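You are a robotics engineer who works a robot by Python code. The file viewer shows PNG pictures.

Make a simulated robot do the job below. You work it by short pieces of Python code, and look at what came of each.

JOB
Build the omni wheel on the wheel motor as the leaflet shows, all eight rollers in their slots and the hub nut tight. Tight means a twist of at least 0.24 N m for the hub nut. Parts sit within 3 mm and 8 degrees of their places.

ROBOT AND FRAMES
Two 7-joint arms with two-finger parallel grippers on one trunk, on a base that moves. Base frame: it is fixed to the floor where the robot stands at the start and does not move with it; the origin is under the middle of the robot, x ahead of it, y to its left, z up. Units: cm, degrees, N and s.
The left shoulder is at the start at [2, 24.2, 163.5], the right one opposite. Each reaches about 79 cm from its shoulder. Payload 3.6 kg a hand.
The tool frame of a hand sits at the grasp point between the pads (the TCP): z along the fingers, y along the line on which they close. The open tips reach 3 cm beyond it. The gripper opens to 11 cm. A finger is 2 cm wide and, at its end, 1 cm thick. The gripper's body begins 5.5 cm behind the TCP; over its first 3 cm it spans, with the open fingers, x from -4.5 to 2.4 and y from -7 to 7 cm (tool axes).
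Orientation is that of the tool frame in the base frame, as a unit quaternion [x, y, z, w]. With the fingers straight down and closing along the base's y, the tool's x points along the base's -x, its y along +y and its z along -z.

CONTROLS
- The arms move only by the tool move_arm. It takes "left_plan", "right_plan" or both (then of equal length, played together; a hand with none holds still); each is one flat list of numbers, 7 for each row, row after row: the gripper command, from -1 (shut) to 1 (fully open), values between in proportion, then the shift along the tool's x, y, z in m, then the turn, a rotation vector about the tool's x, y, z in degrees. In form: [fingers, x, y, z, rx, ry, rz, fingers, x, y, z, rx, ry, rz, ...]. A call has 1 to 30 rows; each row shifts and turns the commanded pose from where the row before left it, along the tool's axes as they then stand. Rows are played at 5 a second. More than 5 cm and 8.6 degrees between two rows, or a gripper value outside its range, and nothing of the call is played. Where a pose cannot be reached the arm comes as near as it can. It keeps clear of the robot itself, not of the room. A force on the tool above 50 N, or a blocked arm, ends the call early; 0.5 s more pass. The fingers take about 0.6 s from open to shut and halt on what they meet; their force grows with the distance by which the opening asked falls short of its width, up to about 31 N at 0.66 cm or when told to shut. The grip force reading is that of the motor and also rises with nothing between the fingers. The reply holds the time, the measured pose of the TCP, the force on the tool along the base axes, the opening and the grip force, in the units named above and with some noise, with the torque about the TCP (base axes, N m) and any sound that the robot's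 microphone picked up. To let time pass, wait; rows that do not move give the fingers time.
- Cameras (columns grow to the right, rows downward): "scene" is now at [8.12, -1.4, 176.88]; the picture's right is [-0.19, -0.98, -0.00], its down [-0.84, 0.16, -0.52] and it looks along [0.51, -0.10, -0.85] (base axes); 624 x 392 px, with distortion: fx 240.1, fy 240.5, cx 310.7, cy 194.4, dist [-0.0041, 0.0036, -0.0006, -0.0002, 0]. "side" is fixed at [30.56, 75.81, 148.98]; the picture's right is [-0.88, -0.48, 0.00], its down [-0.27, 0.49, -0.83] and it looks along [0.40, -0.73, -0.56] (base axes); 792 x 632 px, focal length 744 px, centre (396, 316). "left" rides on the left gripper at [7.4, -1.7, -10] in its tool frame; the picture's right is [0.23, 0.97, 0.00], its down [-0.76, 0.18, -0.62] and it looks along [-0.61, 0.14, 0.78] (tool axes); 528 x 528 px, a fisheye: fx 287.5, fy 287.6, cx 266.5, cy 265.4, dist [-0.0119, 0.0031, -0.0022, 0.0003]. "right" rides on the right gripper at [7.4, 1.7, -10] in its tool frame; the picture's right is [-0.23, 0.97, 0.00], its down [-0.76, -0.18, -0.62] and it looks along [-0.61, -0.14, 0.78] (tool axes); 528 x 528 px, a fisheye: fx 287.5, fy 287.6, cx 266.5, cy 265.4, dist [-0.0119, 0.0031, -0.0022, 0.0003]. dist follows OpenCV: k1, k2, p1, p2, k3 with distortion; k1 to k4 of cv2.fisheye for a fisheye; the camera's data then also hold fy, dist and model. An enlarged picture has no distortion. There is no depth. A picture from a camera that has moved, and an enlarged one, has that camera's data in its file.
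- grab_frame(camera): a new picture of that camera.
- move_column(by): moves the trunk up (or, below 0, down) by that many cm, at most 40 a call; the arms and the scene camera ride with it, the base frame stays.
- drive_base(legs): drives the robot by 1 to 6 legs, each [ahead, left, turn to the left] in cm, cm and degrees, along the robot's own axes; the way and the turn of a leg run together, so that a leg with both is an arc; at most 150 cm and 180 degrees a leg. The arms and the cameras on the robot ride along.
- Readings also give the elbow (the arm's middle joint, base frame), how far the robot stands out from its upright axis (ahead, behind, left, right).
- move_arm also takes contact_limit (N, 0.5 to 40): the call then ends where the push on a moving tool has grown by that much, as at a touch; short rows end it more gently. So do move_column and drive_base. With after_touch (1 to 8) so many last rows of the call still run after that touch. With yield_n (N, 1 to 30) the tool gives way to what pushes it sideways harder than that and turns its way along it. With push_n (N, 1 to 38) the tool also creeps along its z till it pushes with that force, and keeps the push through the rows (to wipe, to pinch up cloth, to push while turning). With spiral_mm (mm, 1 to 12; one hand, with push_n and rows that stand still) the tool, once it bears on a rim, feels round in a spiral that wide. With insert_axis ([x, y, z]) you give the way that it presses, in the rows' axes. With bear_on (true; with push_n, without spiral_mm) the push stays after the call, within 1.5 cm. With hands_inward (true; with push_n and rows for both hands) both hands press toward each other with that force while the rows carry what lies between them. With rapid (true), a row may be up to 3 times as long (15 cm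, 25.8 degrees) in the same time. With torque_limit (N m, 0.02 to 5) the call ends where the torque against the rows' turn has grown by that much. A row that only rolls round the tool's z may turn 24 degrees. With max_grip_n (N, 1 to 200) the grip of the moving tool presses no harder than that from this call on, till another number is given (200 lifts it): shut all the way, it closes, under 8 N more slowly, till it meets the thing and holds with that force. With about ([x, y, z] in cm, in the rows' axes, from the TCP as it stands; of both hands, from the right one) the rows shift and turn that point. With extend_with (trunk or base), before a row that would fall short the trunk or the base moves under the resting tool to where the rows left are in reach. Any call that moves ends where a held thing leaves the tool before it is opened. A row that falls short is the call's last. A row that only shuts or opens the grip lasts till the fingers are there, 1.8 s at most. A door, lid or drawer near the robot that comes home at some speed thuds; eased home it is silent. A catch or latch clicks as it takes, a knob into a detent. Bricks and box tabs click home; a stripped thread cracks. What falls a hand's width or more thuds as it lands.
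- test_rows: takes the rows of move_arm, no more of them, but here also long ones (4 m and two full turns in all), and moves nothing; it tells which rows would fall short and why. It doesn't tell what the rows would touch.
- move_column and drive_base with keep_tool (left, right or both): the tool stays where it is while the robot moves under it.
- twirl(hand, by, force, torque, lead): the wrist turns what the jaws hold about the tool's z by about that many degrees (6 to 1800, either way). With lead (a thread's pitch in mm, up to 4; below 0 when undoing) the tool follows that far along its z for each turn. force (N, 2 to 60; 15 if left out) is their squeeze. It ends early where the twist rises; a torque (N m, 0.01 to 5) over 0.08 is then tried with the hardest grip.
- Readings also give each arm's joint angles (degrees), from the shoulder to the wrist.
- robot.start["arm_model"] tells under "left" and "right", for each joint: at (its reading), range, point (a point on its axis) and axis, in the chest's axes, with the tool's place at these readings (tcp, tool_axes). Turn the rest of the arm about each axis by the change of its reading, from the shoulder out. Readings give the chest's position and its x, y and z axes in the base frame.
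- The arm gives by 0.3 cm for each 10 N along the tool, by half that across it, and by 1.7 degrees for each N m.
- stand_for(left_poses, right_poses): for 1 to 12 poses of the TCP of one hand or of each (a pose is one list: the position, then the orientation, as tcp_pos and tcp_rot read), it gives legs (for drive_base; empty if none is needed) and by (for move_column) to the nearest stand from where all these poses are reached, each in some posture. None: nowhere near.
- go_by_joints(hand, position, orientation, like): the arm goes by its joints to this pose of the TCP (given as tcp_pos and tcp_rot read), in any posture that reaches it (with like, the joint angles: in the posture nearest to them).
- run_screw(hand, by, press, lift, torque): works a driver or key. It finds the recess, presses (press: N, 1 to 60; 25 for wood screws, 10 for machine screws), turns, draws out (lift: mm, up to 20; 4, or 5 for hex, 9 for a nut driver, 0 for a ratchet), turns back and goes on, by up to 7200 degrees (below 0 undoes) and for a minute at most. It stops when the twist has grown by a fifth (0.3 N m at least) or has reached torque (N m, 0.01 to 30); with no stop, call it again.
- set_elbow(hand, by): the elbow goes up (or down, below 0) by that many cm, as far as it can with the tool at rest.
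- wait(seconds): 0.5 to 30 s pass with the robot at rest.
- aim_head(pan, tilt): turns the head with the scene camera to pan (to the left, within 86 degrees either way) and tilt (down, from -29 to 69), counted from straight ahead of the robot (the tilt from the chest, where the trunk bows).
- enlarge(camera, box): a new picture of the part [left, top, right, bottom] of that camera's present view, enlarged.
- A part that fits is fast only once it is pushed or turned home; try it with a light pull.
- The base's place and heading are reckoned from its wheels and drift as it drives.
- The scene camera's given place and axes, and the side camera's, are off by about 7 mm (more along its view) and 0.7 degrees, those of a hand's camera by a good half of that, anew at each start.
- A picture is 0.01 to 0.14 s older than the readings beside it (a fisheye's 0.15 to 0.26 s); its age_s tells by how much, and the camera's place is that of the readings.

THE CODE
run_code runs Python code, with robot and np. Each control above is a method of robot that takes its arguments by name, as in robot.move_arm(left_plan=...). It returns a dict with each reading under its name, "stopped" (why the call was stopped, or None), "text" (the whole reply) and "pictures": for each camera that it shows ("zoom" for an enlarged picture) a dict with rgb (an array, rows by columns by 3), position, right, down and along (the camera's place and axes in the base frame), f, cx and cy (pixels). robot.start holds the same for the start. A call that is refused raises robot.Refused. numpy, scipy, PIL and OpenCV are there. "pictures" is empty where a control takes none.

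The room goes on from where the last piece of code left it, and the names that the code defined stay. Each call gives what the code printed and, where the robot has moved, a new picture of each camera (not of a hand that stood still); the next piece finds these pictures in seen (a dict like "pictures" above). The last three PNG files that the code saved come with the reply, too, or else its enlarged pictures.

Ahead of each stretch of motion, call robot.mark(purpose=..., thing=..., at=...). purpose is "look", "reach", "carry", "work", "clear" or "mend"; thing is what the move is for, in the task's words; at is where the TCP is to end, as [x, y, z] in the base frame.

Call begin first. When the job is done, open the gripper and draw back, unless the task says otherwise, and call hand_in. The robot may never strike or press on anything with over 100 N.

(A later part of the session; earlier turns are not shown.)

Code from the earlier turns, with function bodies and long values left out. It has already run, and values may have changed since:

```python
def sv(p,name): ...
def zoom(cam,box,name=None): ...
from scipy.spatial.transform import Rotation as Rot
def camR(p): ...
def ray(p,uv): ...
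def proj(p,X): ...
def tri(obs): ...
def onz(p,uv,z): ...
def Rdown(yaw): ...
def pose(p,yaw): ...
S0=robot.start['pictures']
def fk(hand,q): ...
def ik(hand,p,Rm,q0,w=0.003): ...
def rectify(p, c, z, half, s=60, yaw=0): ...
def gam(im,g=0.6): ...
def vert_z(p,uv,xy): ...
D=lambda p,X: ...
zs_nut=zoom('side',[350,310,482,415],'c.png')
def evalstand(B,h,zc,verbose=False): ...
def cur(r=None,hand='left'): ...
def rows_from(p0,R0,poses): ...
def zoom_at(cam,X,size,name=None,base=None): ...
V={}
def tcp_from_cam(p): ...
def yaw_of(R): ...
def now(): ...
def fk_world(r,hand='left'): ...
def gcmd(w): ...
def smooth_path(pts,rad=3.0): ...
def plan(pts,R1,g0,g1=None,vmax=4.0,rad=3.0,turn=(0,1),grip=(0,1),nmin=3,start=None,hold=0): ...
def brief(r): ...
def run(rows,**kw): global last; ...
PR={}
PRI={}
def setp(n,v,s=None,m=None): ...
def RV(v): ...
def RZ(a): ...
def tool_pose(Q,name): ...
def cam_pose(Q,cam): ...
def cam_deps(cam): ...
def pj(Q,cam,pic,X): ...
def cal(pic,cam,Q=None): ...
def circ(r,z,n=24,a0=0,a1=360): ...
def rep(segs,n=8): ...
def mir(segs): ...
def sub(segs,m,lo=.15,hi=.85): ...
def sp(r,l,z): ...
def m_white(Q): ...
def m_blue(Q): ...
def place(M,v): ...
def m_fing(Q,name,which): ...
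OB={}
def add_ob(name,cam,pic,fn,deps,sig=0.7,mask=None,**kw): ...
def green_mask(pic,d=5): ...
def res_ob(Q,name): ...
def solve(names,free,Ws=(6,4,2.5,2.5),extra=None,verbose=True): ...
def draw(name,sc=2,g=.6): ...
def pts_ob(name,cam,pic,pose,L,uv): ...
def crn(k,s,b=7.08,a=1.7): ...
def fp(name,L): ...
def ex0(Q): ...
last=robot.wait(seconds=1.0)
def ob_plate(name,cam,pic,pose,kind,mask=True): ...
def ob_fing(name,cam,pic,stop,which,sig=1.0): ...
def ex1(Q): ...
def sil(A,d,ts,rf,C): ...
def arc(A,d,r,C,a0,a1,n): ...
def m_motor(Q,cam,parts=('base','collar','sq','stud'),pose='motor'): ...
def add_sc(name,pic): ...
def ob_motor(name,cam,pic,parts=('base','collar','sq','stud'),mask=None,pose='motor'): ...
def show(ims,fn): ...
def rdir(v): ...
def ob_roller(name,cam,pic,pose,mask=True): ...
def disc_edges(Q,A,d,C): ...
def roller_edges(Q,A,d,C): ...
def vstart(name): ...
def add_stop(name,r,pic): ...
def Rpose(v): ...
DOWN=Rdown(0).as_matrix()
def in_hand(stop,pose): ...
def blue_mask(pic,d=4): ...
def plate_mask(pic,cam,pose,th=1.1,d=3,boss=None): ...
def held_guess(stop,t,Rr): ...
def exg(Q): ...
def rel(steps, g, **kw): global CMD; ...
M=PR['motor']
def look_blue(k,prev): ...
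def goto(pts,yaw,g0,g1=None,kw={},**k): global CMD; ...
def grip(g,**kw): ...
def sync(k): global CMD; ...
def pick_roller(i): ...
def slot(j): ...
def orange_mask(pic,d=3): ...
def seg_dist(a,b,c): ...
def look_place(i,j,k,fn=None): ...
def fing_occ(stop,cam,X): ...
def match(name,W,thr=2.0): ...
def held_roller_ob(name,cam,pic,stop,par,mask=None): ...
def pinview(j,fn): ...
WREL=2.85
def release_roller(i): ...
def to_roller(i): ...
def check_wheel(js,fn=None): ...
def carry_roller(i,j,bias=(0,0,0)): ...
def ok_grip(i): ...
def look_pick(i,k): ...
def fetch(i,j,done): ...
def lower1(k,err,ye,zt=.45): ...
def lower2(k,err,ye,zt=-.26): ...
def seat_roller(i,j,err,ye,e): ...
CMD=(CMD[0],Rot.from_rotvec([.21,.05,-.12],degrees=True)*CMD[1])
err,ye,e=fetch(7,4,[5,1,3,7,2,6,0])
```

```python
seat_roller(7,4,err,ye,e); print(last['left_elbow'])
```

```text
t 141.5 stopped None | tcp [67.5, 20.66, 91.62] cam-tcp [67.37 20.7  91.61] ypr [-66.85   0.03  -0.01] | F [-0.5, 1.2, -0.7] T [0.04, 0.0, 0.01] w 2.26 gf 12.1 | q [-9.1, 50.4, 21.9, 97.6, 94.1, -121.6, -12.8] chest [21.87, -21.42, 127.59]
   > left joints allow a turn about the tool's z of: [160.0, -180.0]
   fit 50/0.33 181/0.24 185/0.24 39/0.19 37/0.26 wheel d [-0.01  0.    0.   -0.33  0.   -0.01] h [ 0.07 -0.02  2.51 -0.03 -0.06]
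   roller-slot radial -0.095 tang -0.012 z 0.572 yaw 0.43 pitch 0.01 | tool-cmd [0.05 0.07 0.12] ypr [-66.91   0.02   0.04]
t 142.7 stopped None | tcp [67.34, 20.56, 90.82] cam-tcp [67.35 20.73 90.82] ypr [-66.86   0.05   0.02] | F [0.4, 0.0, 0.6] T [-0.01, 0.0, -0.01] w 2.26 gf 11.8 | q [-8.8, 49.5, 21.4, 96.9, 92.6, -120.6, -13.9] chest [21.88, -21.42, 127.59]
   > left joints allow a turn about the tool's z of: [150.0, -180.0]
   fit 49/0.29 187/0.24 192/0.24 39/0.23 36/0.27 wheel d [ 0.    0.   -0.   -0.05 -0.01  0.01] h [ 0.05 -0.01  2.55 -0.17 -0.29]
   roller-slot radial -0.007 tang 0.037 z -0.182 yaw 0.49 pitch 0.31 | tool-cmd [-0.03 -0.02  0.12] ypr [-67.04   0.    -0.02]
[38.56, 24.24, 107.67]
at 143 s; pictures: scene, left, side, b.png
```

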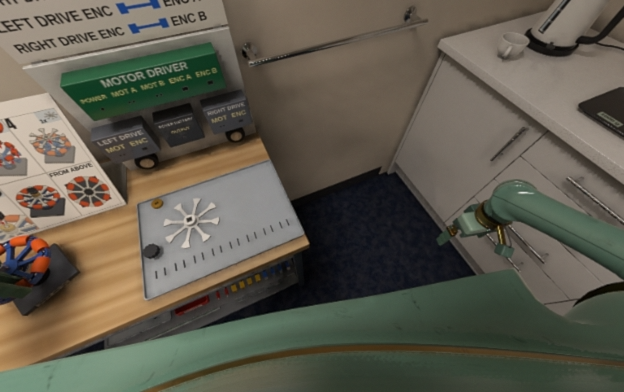

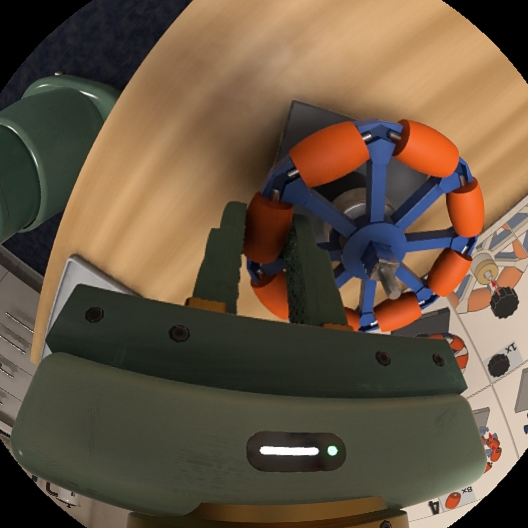

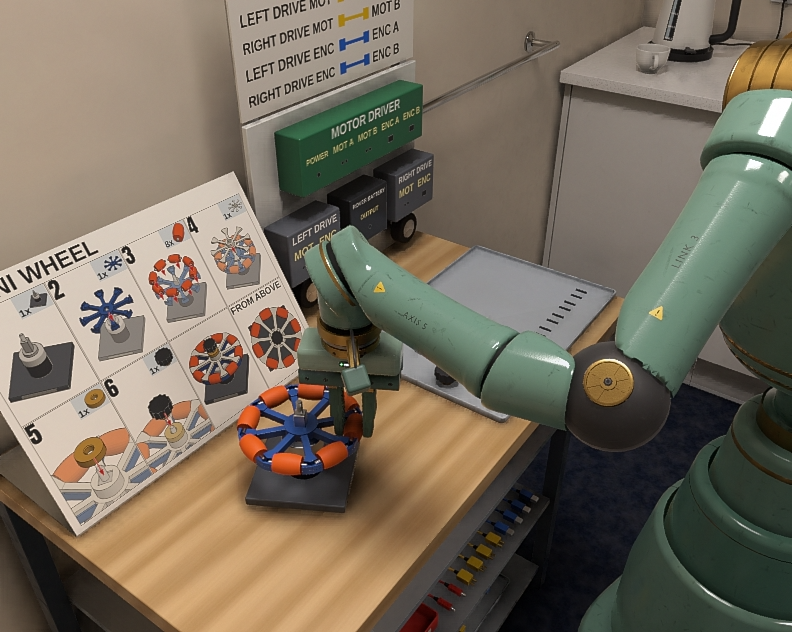

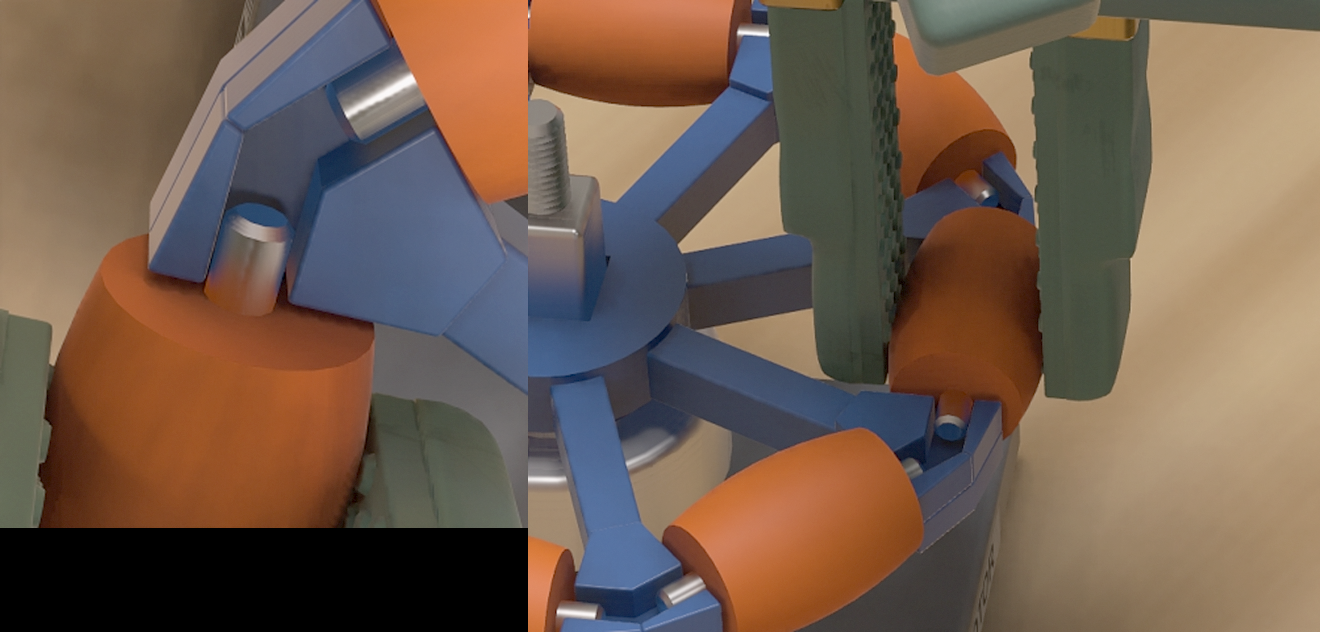

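```python
release_roller(7)
W_=PR['white']; hov=np.array([W_[0],W_[1],86.6]); p0=CMD[0]; u=np.r_[(hov-p0)[:2],0]; u/=np.linalg.norm(u); mid=p0+u*15; mid[2]=95.3
robot.mark(purpose='reach',thing='white cover plate',at=[round(W_[0],2),round(W_[1],2),84.07])
goto([[p0[0],p0[1],95.3],mid,hov+[0,0,4],hov],-28,gcmd(WREL),gcmd(4.6),vmax=4.0,rad=[2.2,6,3.5],turn=(.18,.9),grip=(.3,1),hold=2)
check_wheel(range(8),'a.png')
V['W0']=dict(r=last,pl=zoom_at('left',W_[:3]+[-1,.5,0],280)); add_stop('W0',last,V['W0']['pl']); ob_plate('wW0','W0',V['W0']['pl'],'white','w')
solve(['wW0'],['st_W0'],Ws=(7,4,2)); print(vstart('W0')[0]-CMD[0],yaw_of(vstart('W0')[1]))
show([draw('wW0',2)],'b.png')
```

```text
t 143.6 stopped None | tcp [67.34, 20.65, 90.74] cam-tcp [67.47 20.6  90.81] ypr [-66.94   0.07   0.01] | F [0.4, -0.5, 0.8] T [-0.02, -0.06, -0.04] w 2.92 gf 0.1 | q [-8.8, 49.5, 21.4, 96.8, 92.4, -120.5, -14.1] chest [21.87, -21.42, 127.59]
   > left joints allow a turn about the tool's z of: [150.0, -180.0]
t 146.7 stopped None | tcp [69.54, -12.21, 86.52] cam-tcp [ 69.48 -12.1   86.62] ypr [-28.07   0.12   0.29] | F [-0.3, -0.1, -0.4] T [0.0, -0.02, 0.02] w 4.62 gf 0.1 | q [29.3, 29.2, -32.6, 93.9, 80.7, -124.3, 65.9] chest [21.89, -21.44, 127.6]
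   > left joints allow a turn about the tool's z of: [240.0, -140.0]
wheel [73.3  23.25 88.5  22.67  0.04 -0.01]
  slot 0 [ 0.01 -0.01 -0.31] -0.3 0.1
  slot 1 [ 0.   -0.02 -0.34] 0.3 0.3
  slot 2 [ 0.1  -0.06 -0.28] 0.3 0.5
  slot 3 [-0.02  0.01 -0.31] -0.5 -0.6
  slot 4 [-0.04 -0.   -0.31] 0.3 -0.3
  slot 5 [ 0.04 -0.01 -0.37] 0.1 -0.3
  slot 6 [-0.01  0.05 -0.36] 0.0 -0.1
  slot 7 [ 0.02 -0.01 -0.34] -0.3 0.6
wW0:195/0.02
   st_W0 [ 0.124  0.058 -0.025 -0.085  0.03  -0.084] +- [0.01  0.01  0.01  0.089 0.093 0.039]
[ 0.015 -0.137 -0.052] [-28.181   0.215   0.27 ]
at 147 s; pictures: scene, left, side, a.png, b.png
```

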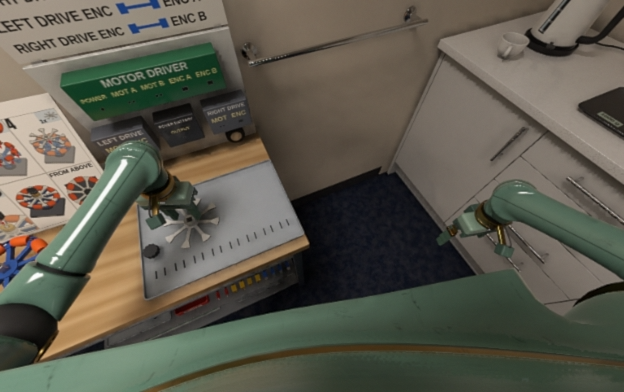

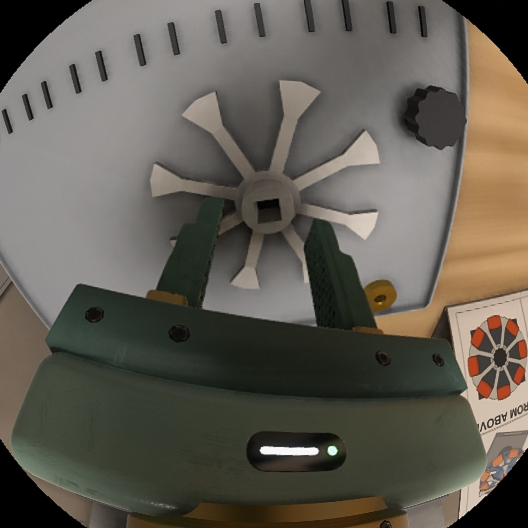

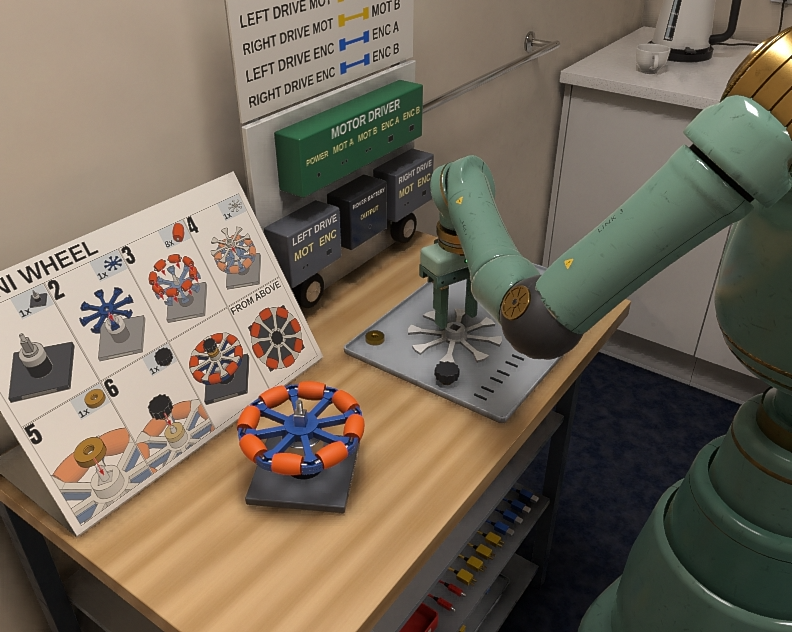

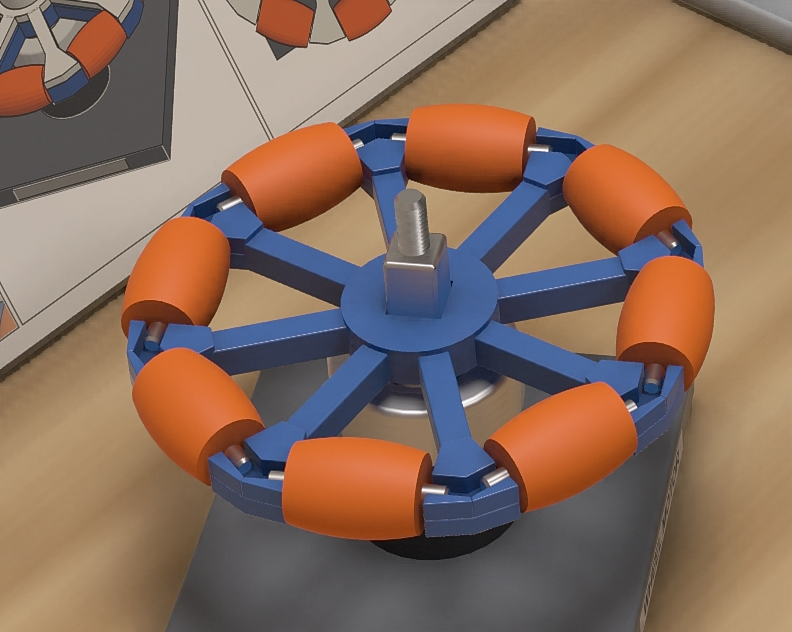

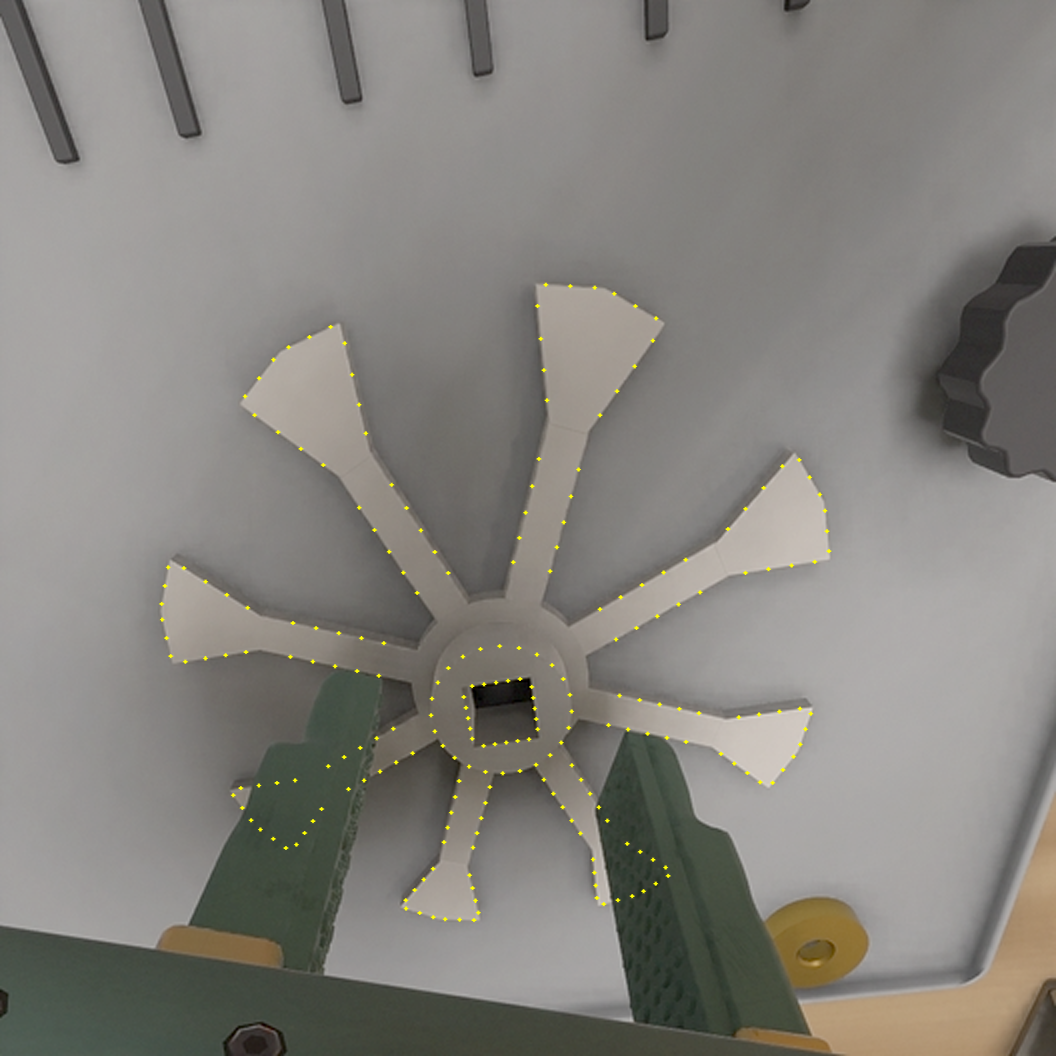

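```python
sync('W0'); tg=np.array([W_[0],W_[1],84.14])
goto([tg+[0,0,1.3],tg],-28,gcmd(4.6),vmax=1.3,rad=.8)
grip(-1,max_grip_n=22)
def look_white(k,t,Rr,side=True):
    p=cur()[0]
    V[k]=dict(r=last,pl=zoom_at('left',p+cur()[1].apply([1,0,3.2]),300),side=zoom_at('side',p+[0,0,-3.5],175),mot=zoom_at('left',p+[0,0,-2.6],100))
    add_stop(k,last,V[k]['pl']); n='white'+k; setp(n,held_guess(k,t,Rr))
    ob_plate('w'+k,k,V[k]['pl'],n,'w'); ob_plate('wS'+k,'side',V[k]['side'],n,'w'); ob_plate('wz'+k,k,V[k]['mot'],n,'w')
    for o in ('w','wS','wz'): OB[o+k]['stop']=k
    solve(['w'+k],[n],Ws=(6,3),verbose=False); t,Rr=in_hand(k,n)
    if side:
        solve(['wS'+k],[n],Ws=(9,6,3),verbose=False)
        PR['st_'+k][:3]+=PR[n][:3]-np.array(held_guess(k,t,Rr)[:3])
        solve(['w'+k,'wS'+k,'wz'+k],[n,'st_'+k],Ws=(6,4,2))
    t,Rr=in_hand(k,n); print('   in hand',t,Rot.from_matrix(DOWN@Rr).as_euler('zyx',degrees=True)); return t,Rr
tW,RW=look_white('W1',np.array([0,0,3.25]),Rdown(-28).as_matrix().T@RZ(W_[3]),side=False)
assert 2.6<last['left_gripper_width']<3.05 and np.hypot(*tW[:2])<.2
relyaw=Rot.from_matrix(DOWN@RW).as_euler('zyx',degrees=True)[0]; psi=PR['wheel'][3]-relyaw
off=Rdown(psi).apply(tW); hov=np.array([M[0],M[1],91.83+.5+.5])-off; p0=CMD[0]; print(hov,psi)
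robot.mark(purpose='carry',thing='white cover plate',at=(np.array([M[0],M[1],89.0])-off).round(2).tolist())
goto([p0+[0,0,7.5],[M[0]-1.5,M[1]-17,97.6],[hov[0],hov[1],97.5],hov],psi,-1,vmax=4.0,rad=[4,6,1.4],turn=(.15,.9),hold=2)
tW,RW=look_white('W2',tW,RW)
print(PR['whiteW2'][:4]-np.r_[M[:3],PR['wheel'][3]])
show([draw('wW2',1),draw('wzW2',1),draw('wSW2',1)],'a.png')
```

```text
t 147.7 stopped None | tcp [69.57, -12.0, 84.06] cam-tcp [ 69.54 -11.9   84.15] ypr [-28.26   0.14   0.32] | F [0.3, -0.1, 0.9] T [0.0, -0.02, 0.03] w 4.62 gf 0.1 | q [27.9, 28.3, -32.9, 90.5, 75.7, -118.6, 61.0] chest [21.89, -21.44, 127.6]
   > left joints allow a turn about the tool's z of: [230.0, -140.0]
t 148.7 stopped None | tcp [69.57, -11.85, 84.17] cam-tcp [ 69.49 -11.82  84.09] ypr [-28.15  -0.27   0.14] | F [-1.3, -0.1, 1.5] T [0.06, 0.0, 0.0] w 2.89 gf 21.0 | q [27.7, 28.5, -32.8, 91.0, 75.5, -118.3, 60.9] chest [21.88, -21.43, 127.6]
   > left joints allow a turn about the tool's z of: [230.0, -140.0]
   in hand [-0.117 -0.018  3.285] [22.581  0.08  -0.013]
[73.188 23.277 96.115] 0.08515140066138471
t 152.2 stopped None | tcp [72.93, 23.31, 96.11] cam-tcp [73.09 23.34 95.99] ypr [ 0.04  0.04 -0.07] | F [0.2, -1.1, -1.0] T [-0.01, 0.02, 0.01] w 2.89 gf 20.9 | q [4.4, 62.2, 10.5, 84.3, 101.5, -118.8, 50.3] chest [21.9, -21.41, 127.55]
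   > left joints allow a turn about the tool's z of: [220.0, -120.0]
wW2:177/0.24 wSW2:170/0.23 wzW2:52/0.53
   whiteW2 [73.267 23.408 92.801 22.491 -0.238  0.106] +- [0.02  0.024 0.026 0.035 0.043 0.043]
   st_W2 [ 0.142  0.107  0.021 -0.036  0.061 -0.1  ] +- [0.02  0.024 0.027 0.072 0.077 0.047]
   in hand [-0.116 -0.016  3.271] [22.573  0.08  -0.111]
[-0.039  0.149  5.407 -0.176]
at 152 s; pictures: scene, left, side, a.png
```

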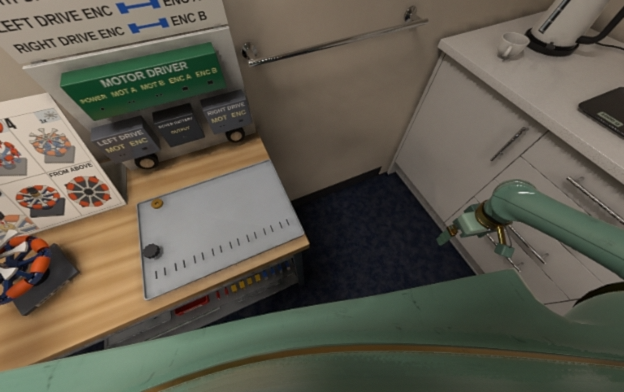

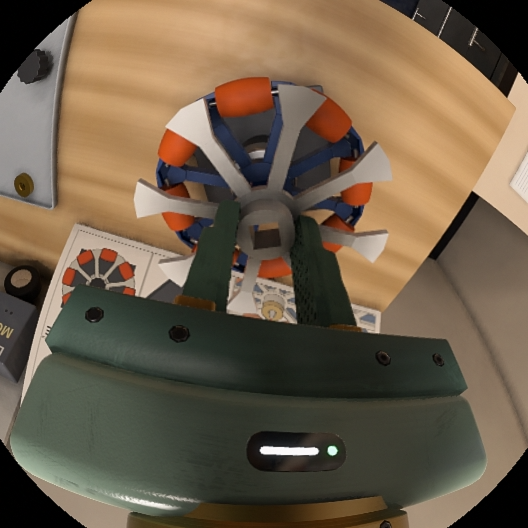

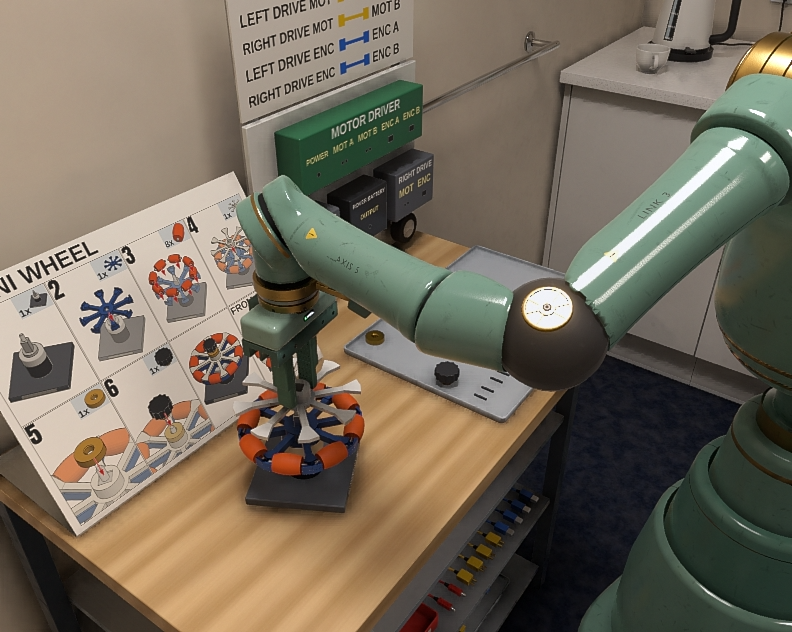

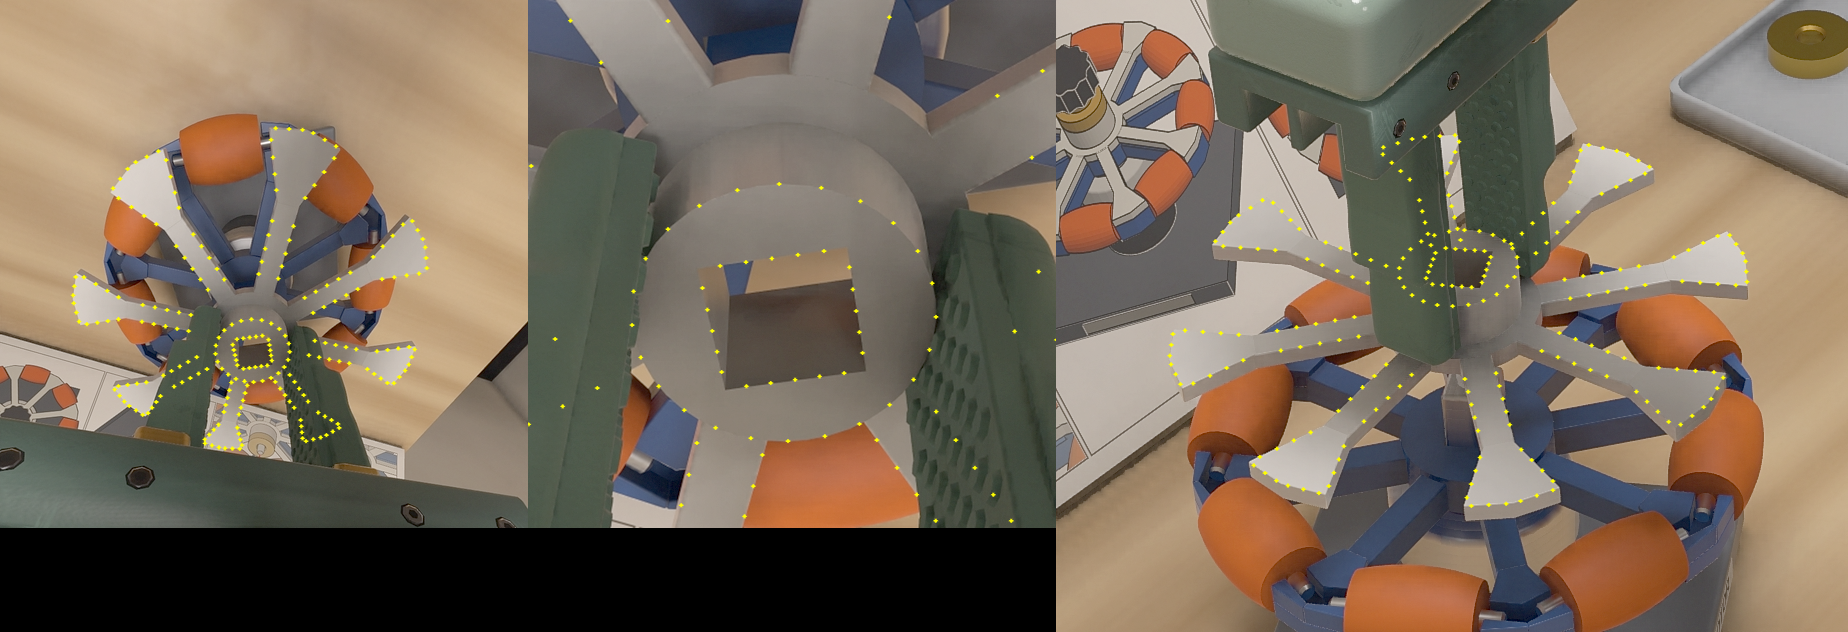

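```python
def refine_white(k):
    n='white'+k; names=['w'+k,'wS'+k,'wz'+k]
    for nm,cam,pic in (('bw'+k,k,V[k]['pl']),('bs'+k,'side',V[k]['side'])):
        ob_plate(nm,cam,pic,'wheel','b'); OB[nm]['mask']=green_mask(pic,3)|orange_mask(pic)|~blue_mask(pic,6)|plate_mask(pic,cam,n,.5,3,1.33); OB[nm]['stop']=k; names.append(nm)
    PRI['wheel']=(PR['wheel'].copy(),np.array([.02,.02,.01,.3,.3,.3]))
    solve(names,[n,'st_'+k,'wheel'],Ws=(4,3,2),verbose=False)
    d=PR[n][:4]-np.r_[M[:3],PR['wheel'][3]]
    print('   fit',' '.join('%d/%.2f'%(len(res_ob(PR,q)),np.median(np.abs(res_ob(PR,q)))*.7) for q in names if len(res_ob(PR,q))),'wheel',PR['wheel'].round(2)); print('   white-shaft',d.round(3),'tilt',PR[n][4:].round(2)); return d
d=refine_white('W2'); sync('W2')
dz=(90.92-M[2])-d[2]; cx,cy=-d[0]*.85,-d[1]*.85
rel([(cx*.7,cy*.7,dz*.1,-d[3]),(cx*.3,cy*.3,dz*.17,0),(0,0,dz*.27,0),(0,0,dz*.27,0),(0,0,dz*.19,0),(0,0,0,0),(0,0,0,0)],-1,contact_limit=5)
tW,RW=look_white('W3',tW,RW); d=refine_white('W3')
ob_motor('mW3','W3',V['W3']['mot'],('stud',))
show([draw('wW3',1),draw('wzW3',1),draw('wSW3',1)],'a.png')
```

```text
fit 179/0.24 170/0.25 52/0.52 93/0.26 127/0.26 wheel [73.3  23.24 88.5  22.61  0.02  0.05]
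   white-shaft [-0.047  0.161  5.42  -0.115] tilt [-0.23  0.1 ]
t 153.7 stopped None | tcp [73.13, 23.29, 94.3] cam-tcp [73.23 23.21 94.32] ypr [-0.02 -0.02 -0.14] | F [-0.2, -1.0, -1.0] T [0.01, -0.02, 0.01] w 2.89 gf 20.6 | q [5.2, 59.5, 10.2, 82.8, 97.9, -117.7, 48.2] chest [21.9, -21.41, 127.51]
   > left joints allow a turn about the tool's z of: [220.0, -120.0]
wW3:180/0.22 wSW3:166/0.24 wzW3:54/0.49
   whiteW3 [73.324 23.301 90.939 22.496 -0.243  0.085] +- [0.02  0.025 0.027 0.037 0.045 0.047]
   st_W3 [ 0.024  0.076 -0.093 -0.044  0.065 -0.111] +- [0.02  0.024 0.028 0.071 0.077 0.048]
   in hand [-0.118 -0.015  3.278] [22.614  0.085 -0.073]
   fit 180/0.23 166/0.24 54/0.50 64/0.29 123/0.26 wheel [73.3  23.24 88.5  22.63  0.09  0.01]
   white-shaft [ 0.009  0.055  3.559 -0.119] tilt [-0.23  0.07]
at 154 s; pictures: scene, left, side, a.png
```

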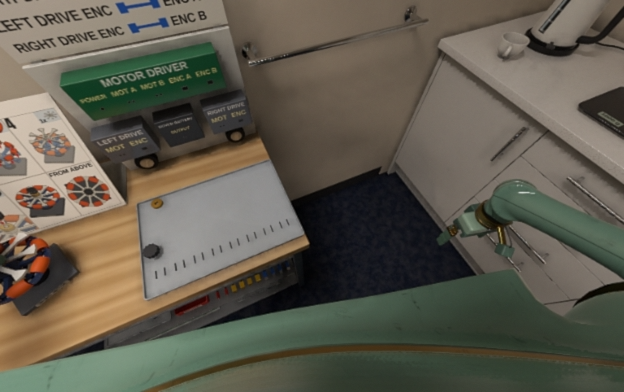

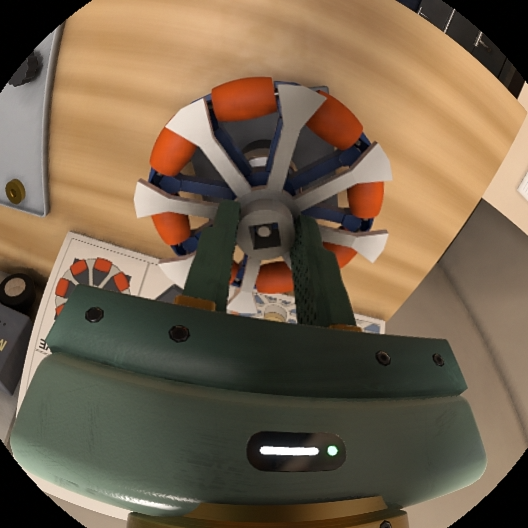

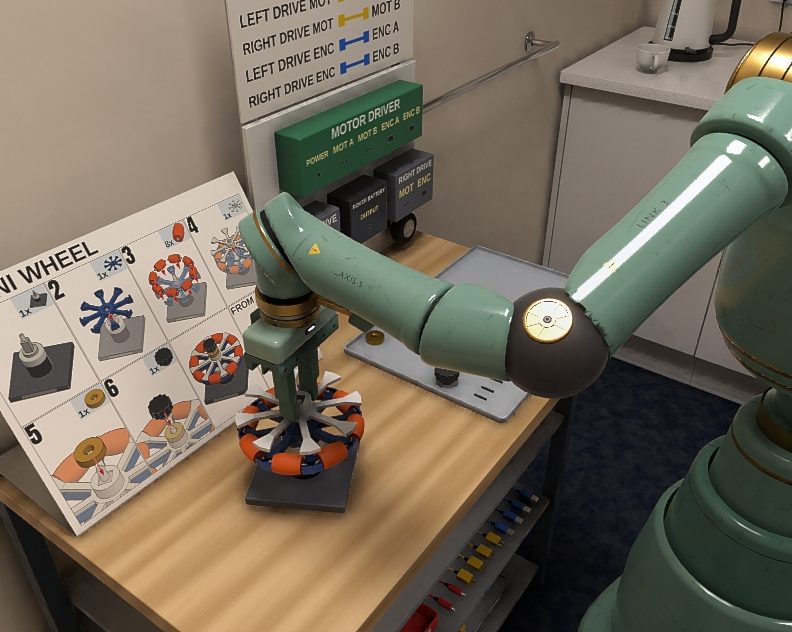

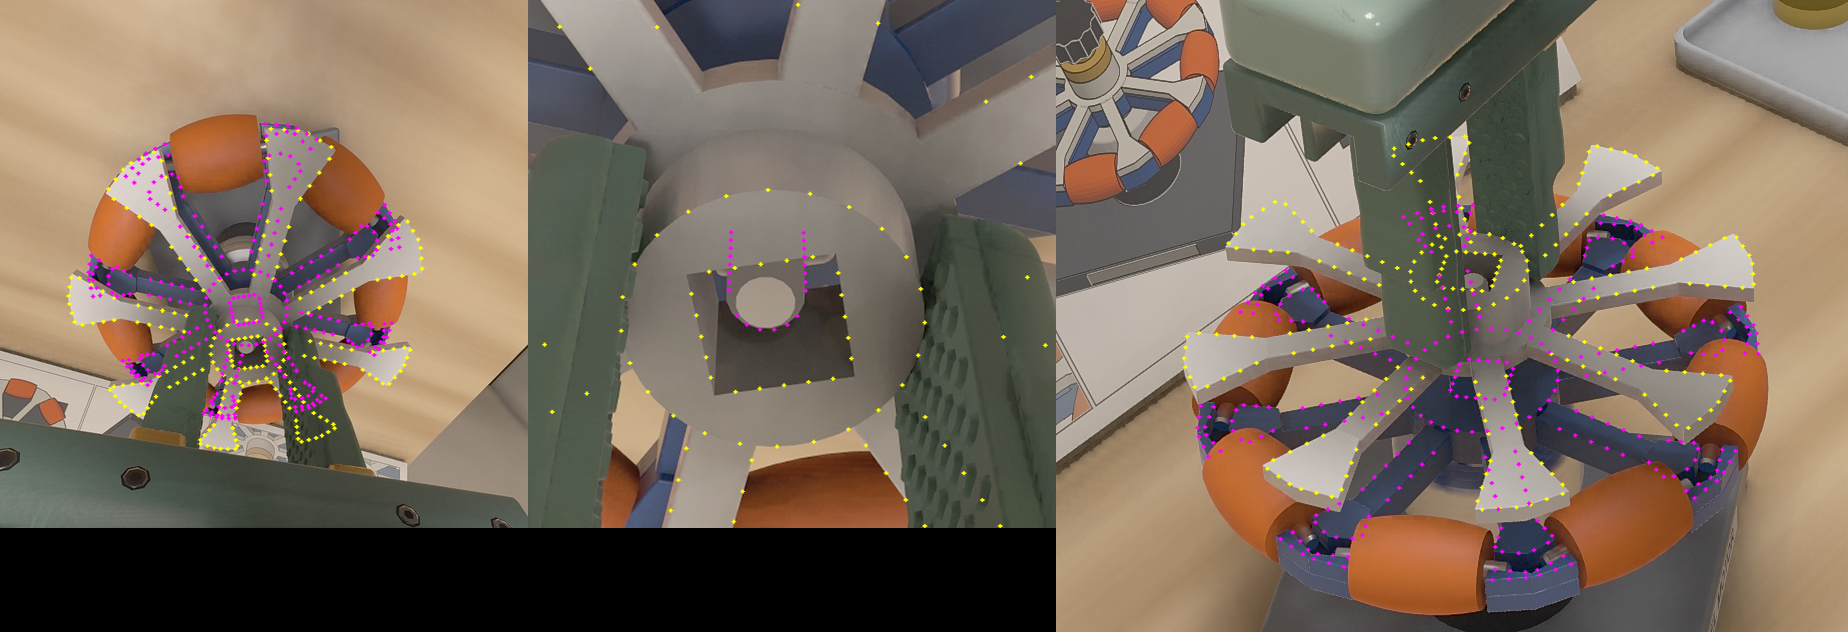

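```python
sync('W3')
r=rel([(-.005,-.05,-.12,.1),(0,0,-.18,0),(0,0,-.22,0),(0,0,-.3,0),(0,0,-.25,0),(0,0,0,0),(0,0,0,0)],-1,contact_limit=5)
tW,RW=look_white('W4',tW,RW); d=refine_white('W4')
show([draw('wW4',1),draw('wzW4',1),draw('wSW4',1)],'a.png')
```

```text
t 155.3 stopped None | tcp [73.17, 23.24, 93.21] cam-tcp [73.15 23.27 93.13] ypr [-0.02  0.07 -0.11] | F [-0.1, 0.8, -0.6] T [0.03, 0.03, 0.0] w 2.89 gf 20.7 | q [5.7, 58.3, 9.5, 81.6, 95.9, -116.4, 46.8] chest [21.96, -21.31, 127.49]
   > left joints allow a turn about the tool's z of: [220.0, -120.0]
wW4:179/0.23 wSW4:164/0.24 wzW4:53/0.53
   whiteW4 [73.334 23.244 89.858 22.518 -0.204  0.192] +- [0.021 0.026 0.029 0.037 0.046 0.048]
   st_W4 [ 0.065  0.01  -0.04  -0.04   0.07  -0.139] +- [0.021 0.025 0.029 0.073 0.078 0.048]
   in hand [-0.115 -0.013  3.271] [22.612  0.089 -0.05 ]
   fit 179/0.25 164/0.25 54/0.50 27/0.29 75/0.27 wheel [73.3  23.24 88.5  22.67  0.22  0.17]
   white-shaft [ 0.025 -0.01   2.469 -0.163] tilt [-0.2  0.2]
at 155 s; pictures: scene, left, side, a.png
```

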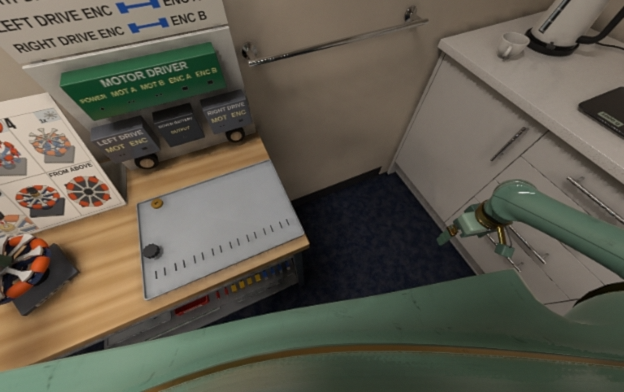

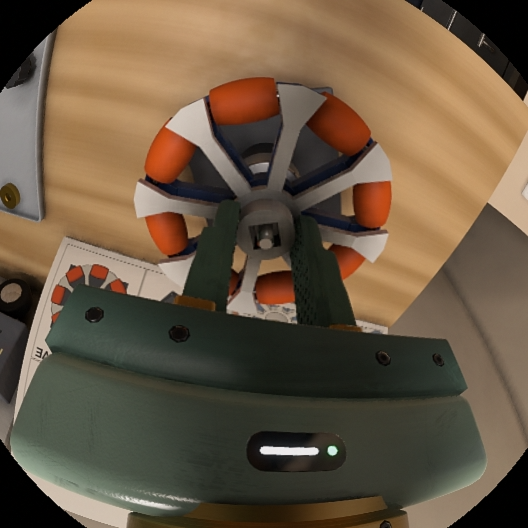

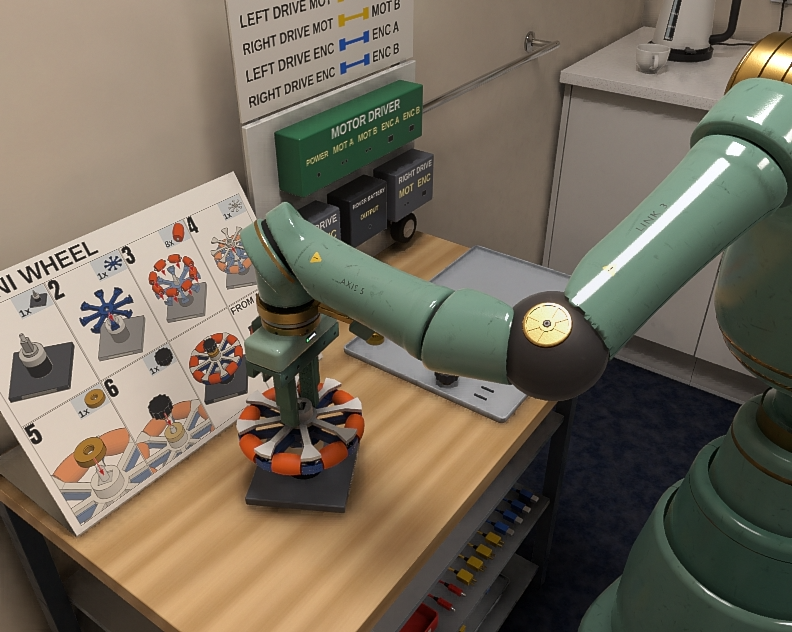

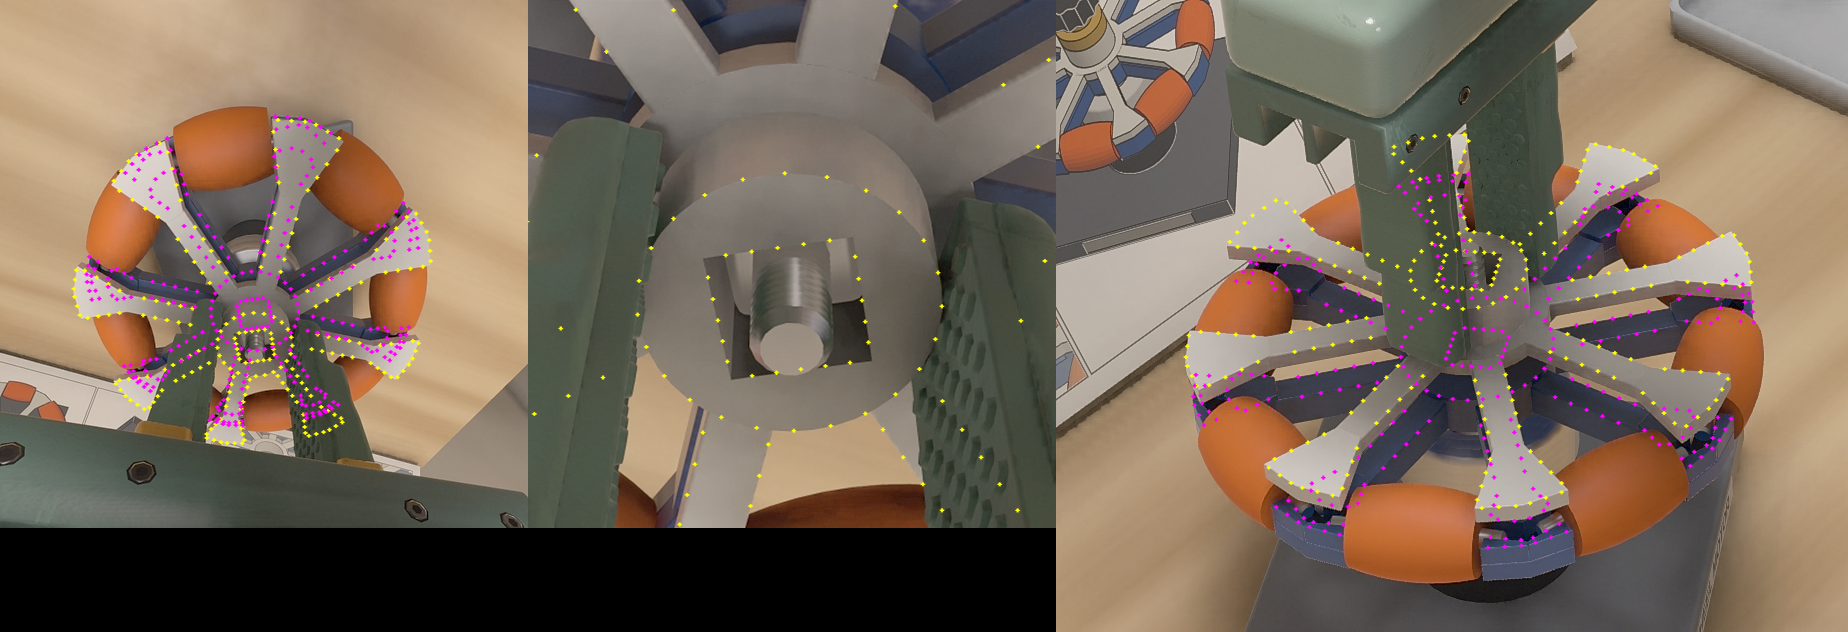

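```python
sync('W4')
r=rel([(0,0,-.15,.05),(0,0,-.2,0),(0,0,-.25,0),(0,0,-.22,0),(0,0,-.15,0),(0,0,-.1,0),(0,0,0,0),(0,0,0,0)],-1,contact_limit=6)
tW,RW=look_white('W5',tW,RW); print(PR['whiteW5'][:3]-PR['wheel'][:3])
show([gam(V['W5']['pl']['rgb']),gam(V['W5']['mot']['rgb']),gam(V['W5']['side']['rgb'])],'a.png')
```

```text
t 157.4 stopped stopped in row 8 (left hand): the force on the tool changed by as much as was asked; the commanded pose now lies on the row's line, as far along as the tool got | tcp [73.24, 23.18, 92.28] cam-tcp [73.14 23.3  92.25] ypr [ 0.48 -0.01  0.1 ] | F [-0.7, 0.1, 1.9] T [0.05, -0.04, 0.02] w 2.89 gf 20.5 | q [5.8, 57.4, 9.1, 80.9, 94.2, -115.0, 46.1] chest [21.94, -21.33, 127.49]
   > left joints allow a turn about the tool's z of: [210.0, -130.0]
   > stopped in row 8 (left hand): the force on the tool changed by as much as was asked; the commanded pose now lies on the row's line, as far along as the tool got
wW5:179/0.22 wSW5:167/0.24 wzW5:46/0.42
   whiteW5 [73.318 23.229 89.001 22.983 -0.037  0.064] +- [0.02  0.025 0.029 0.038 0.046 0.048]
   st_W5 [ 0.011  0.003  0.003 -0.087 -0.006 -0.042] +- [0.02  0.024 0.029 0.073 0.078 0.049]
   in hand [-0.118 -0.014  3.27 ] [22.553  0.077 -0.059]
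[ 0.017 -0.01   0.505]
at 157 s; pictures: scene, left, side, a.png
```

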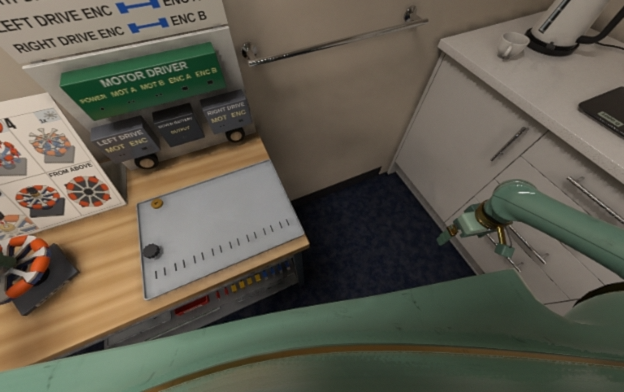

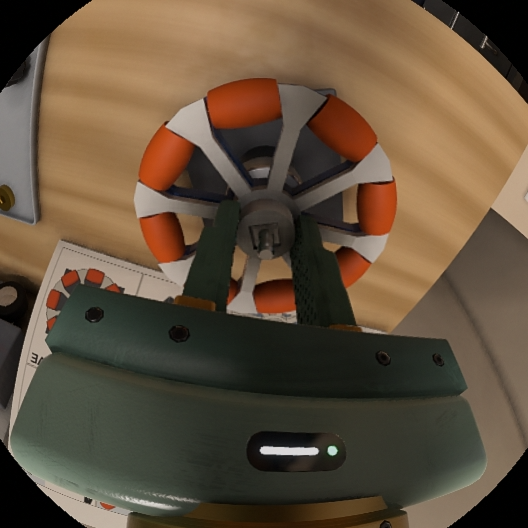

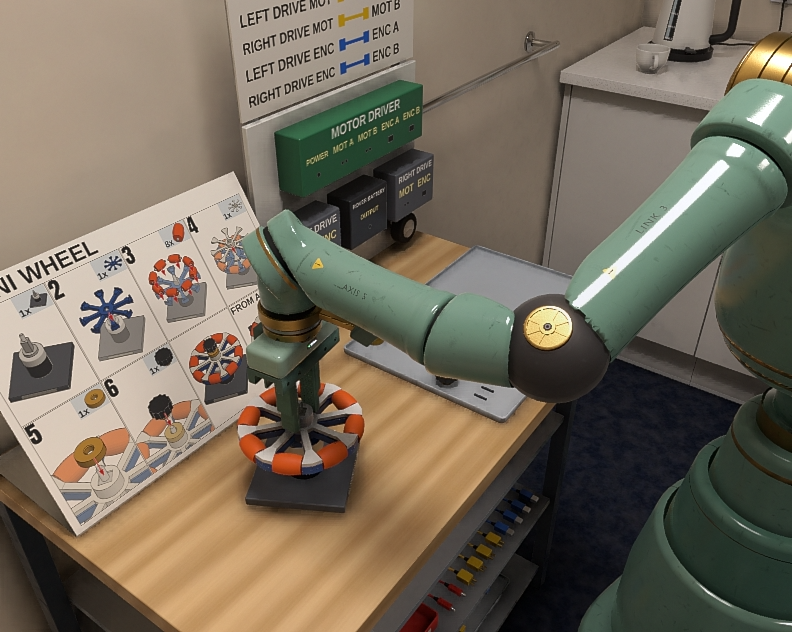

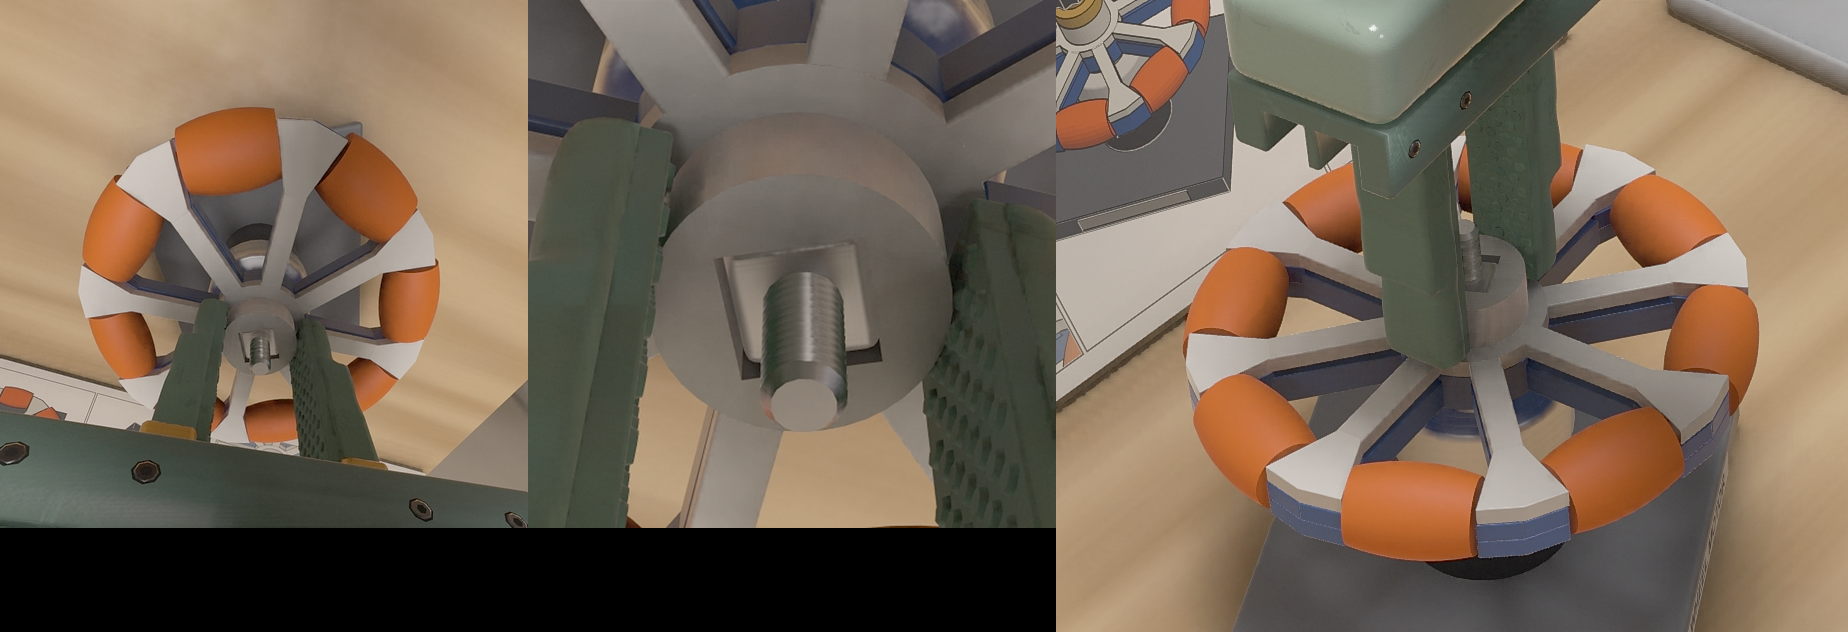

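```python
sS=cal(S0['side'],'side'); sC=cal(S0['scene'],'sc0')
print('left drive box top front corners',tri([(sS,(285,238)),(sC,(275,131))]),tri([(sS,(340,209)),(sC,(302,130))]))
print('driver',tri([(sC,(281,108)),(sS,(296,142))]))
sn=cal(zs_nut,'side')
for uv in [(100,113),(180,55),(30,166),(60,268),(200,335)]: print('rim',onz(sn,uv,81.15))
print(PR['washer'])
zz=zoom_at('side',[88,-8,90],220,'a.png')
```

```text
left drive box top front corners (array([92.292, -0.661, 97.036]), [0.16, 0.16]) (array([ 90.866, -13.102,  96.817]), [0.1, 0.1])
driver (array([ 91.766,  -4.663, 110.149]), [0.47, 0.47])
rim [82.189 -6.12  81.15 ]
rim [81.725 -9.484 81.15 ]
rim [82.528 -3.194 81.15 ]
rim [79.556  0.143 81.15 ]
rim [75.132  0.773 81.15 ]
[80.088 -5.103 81.173]
at 157 s; pictures: a.png
```

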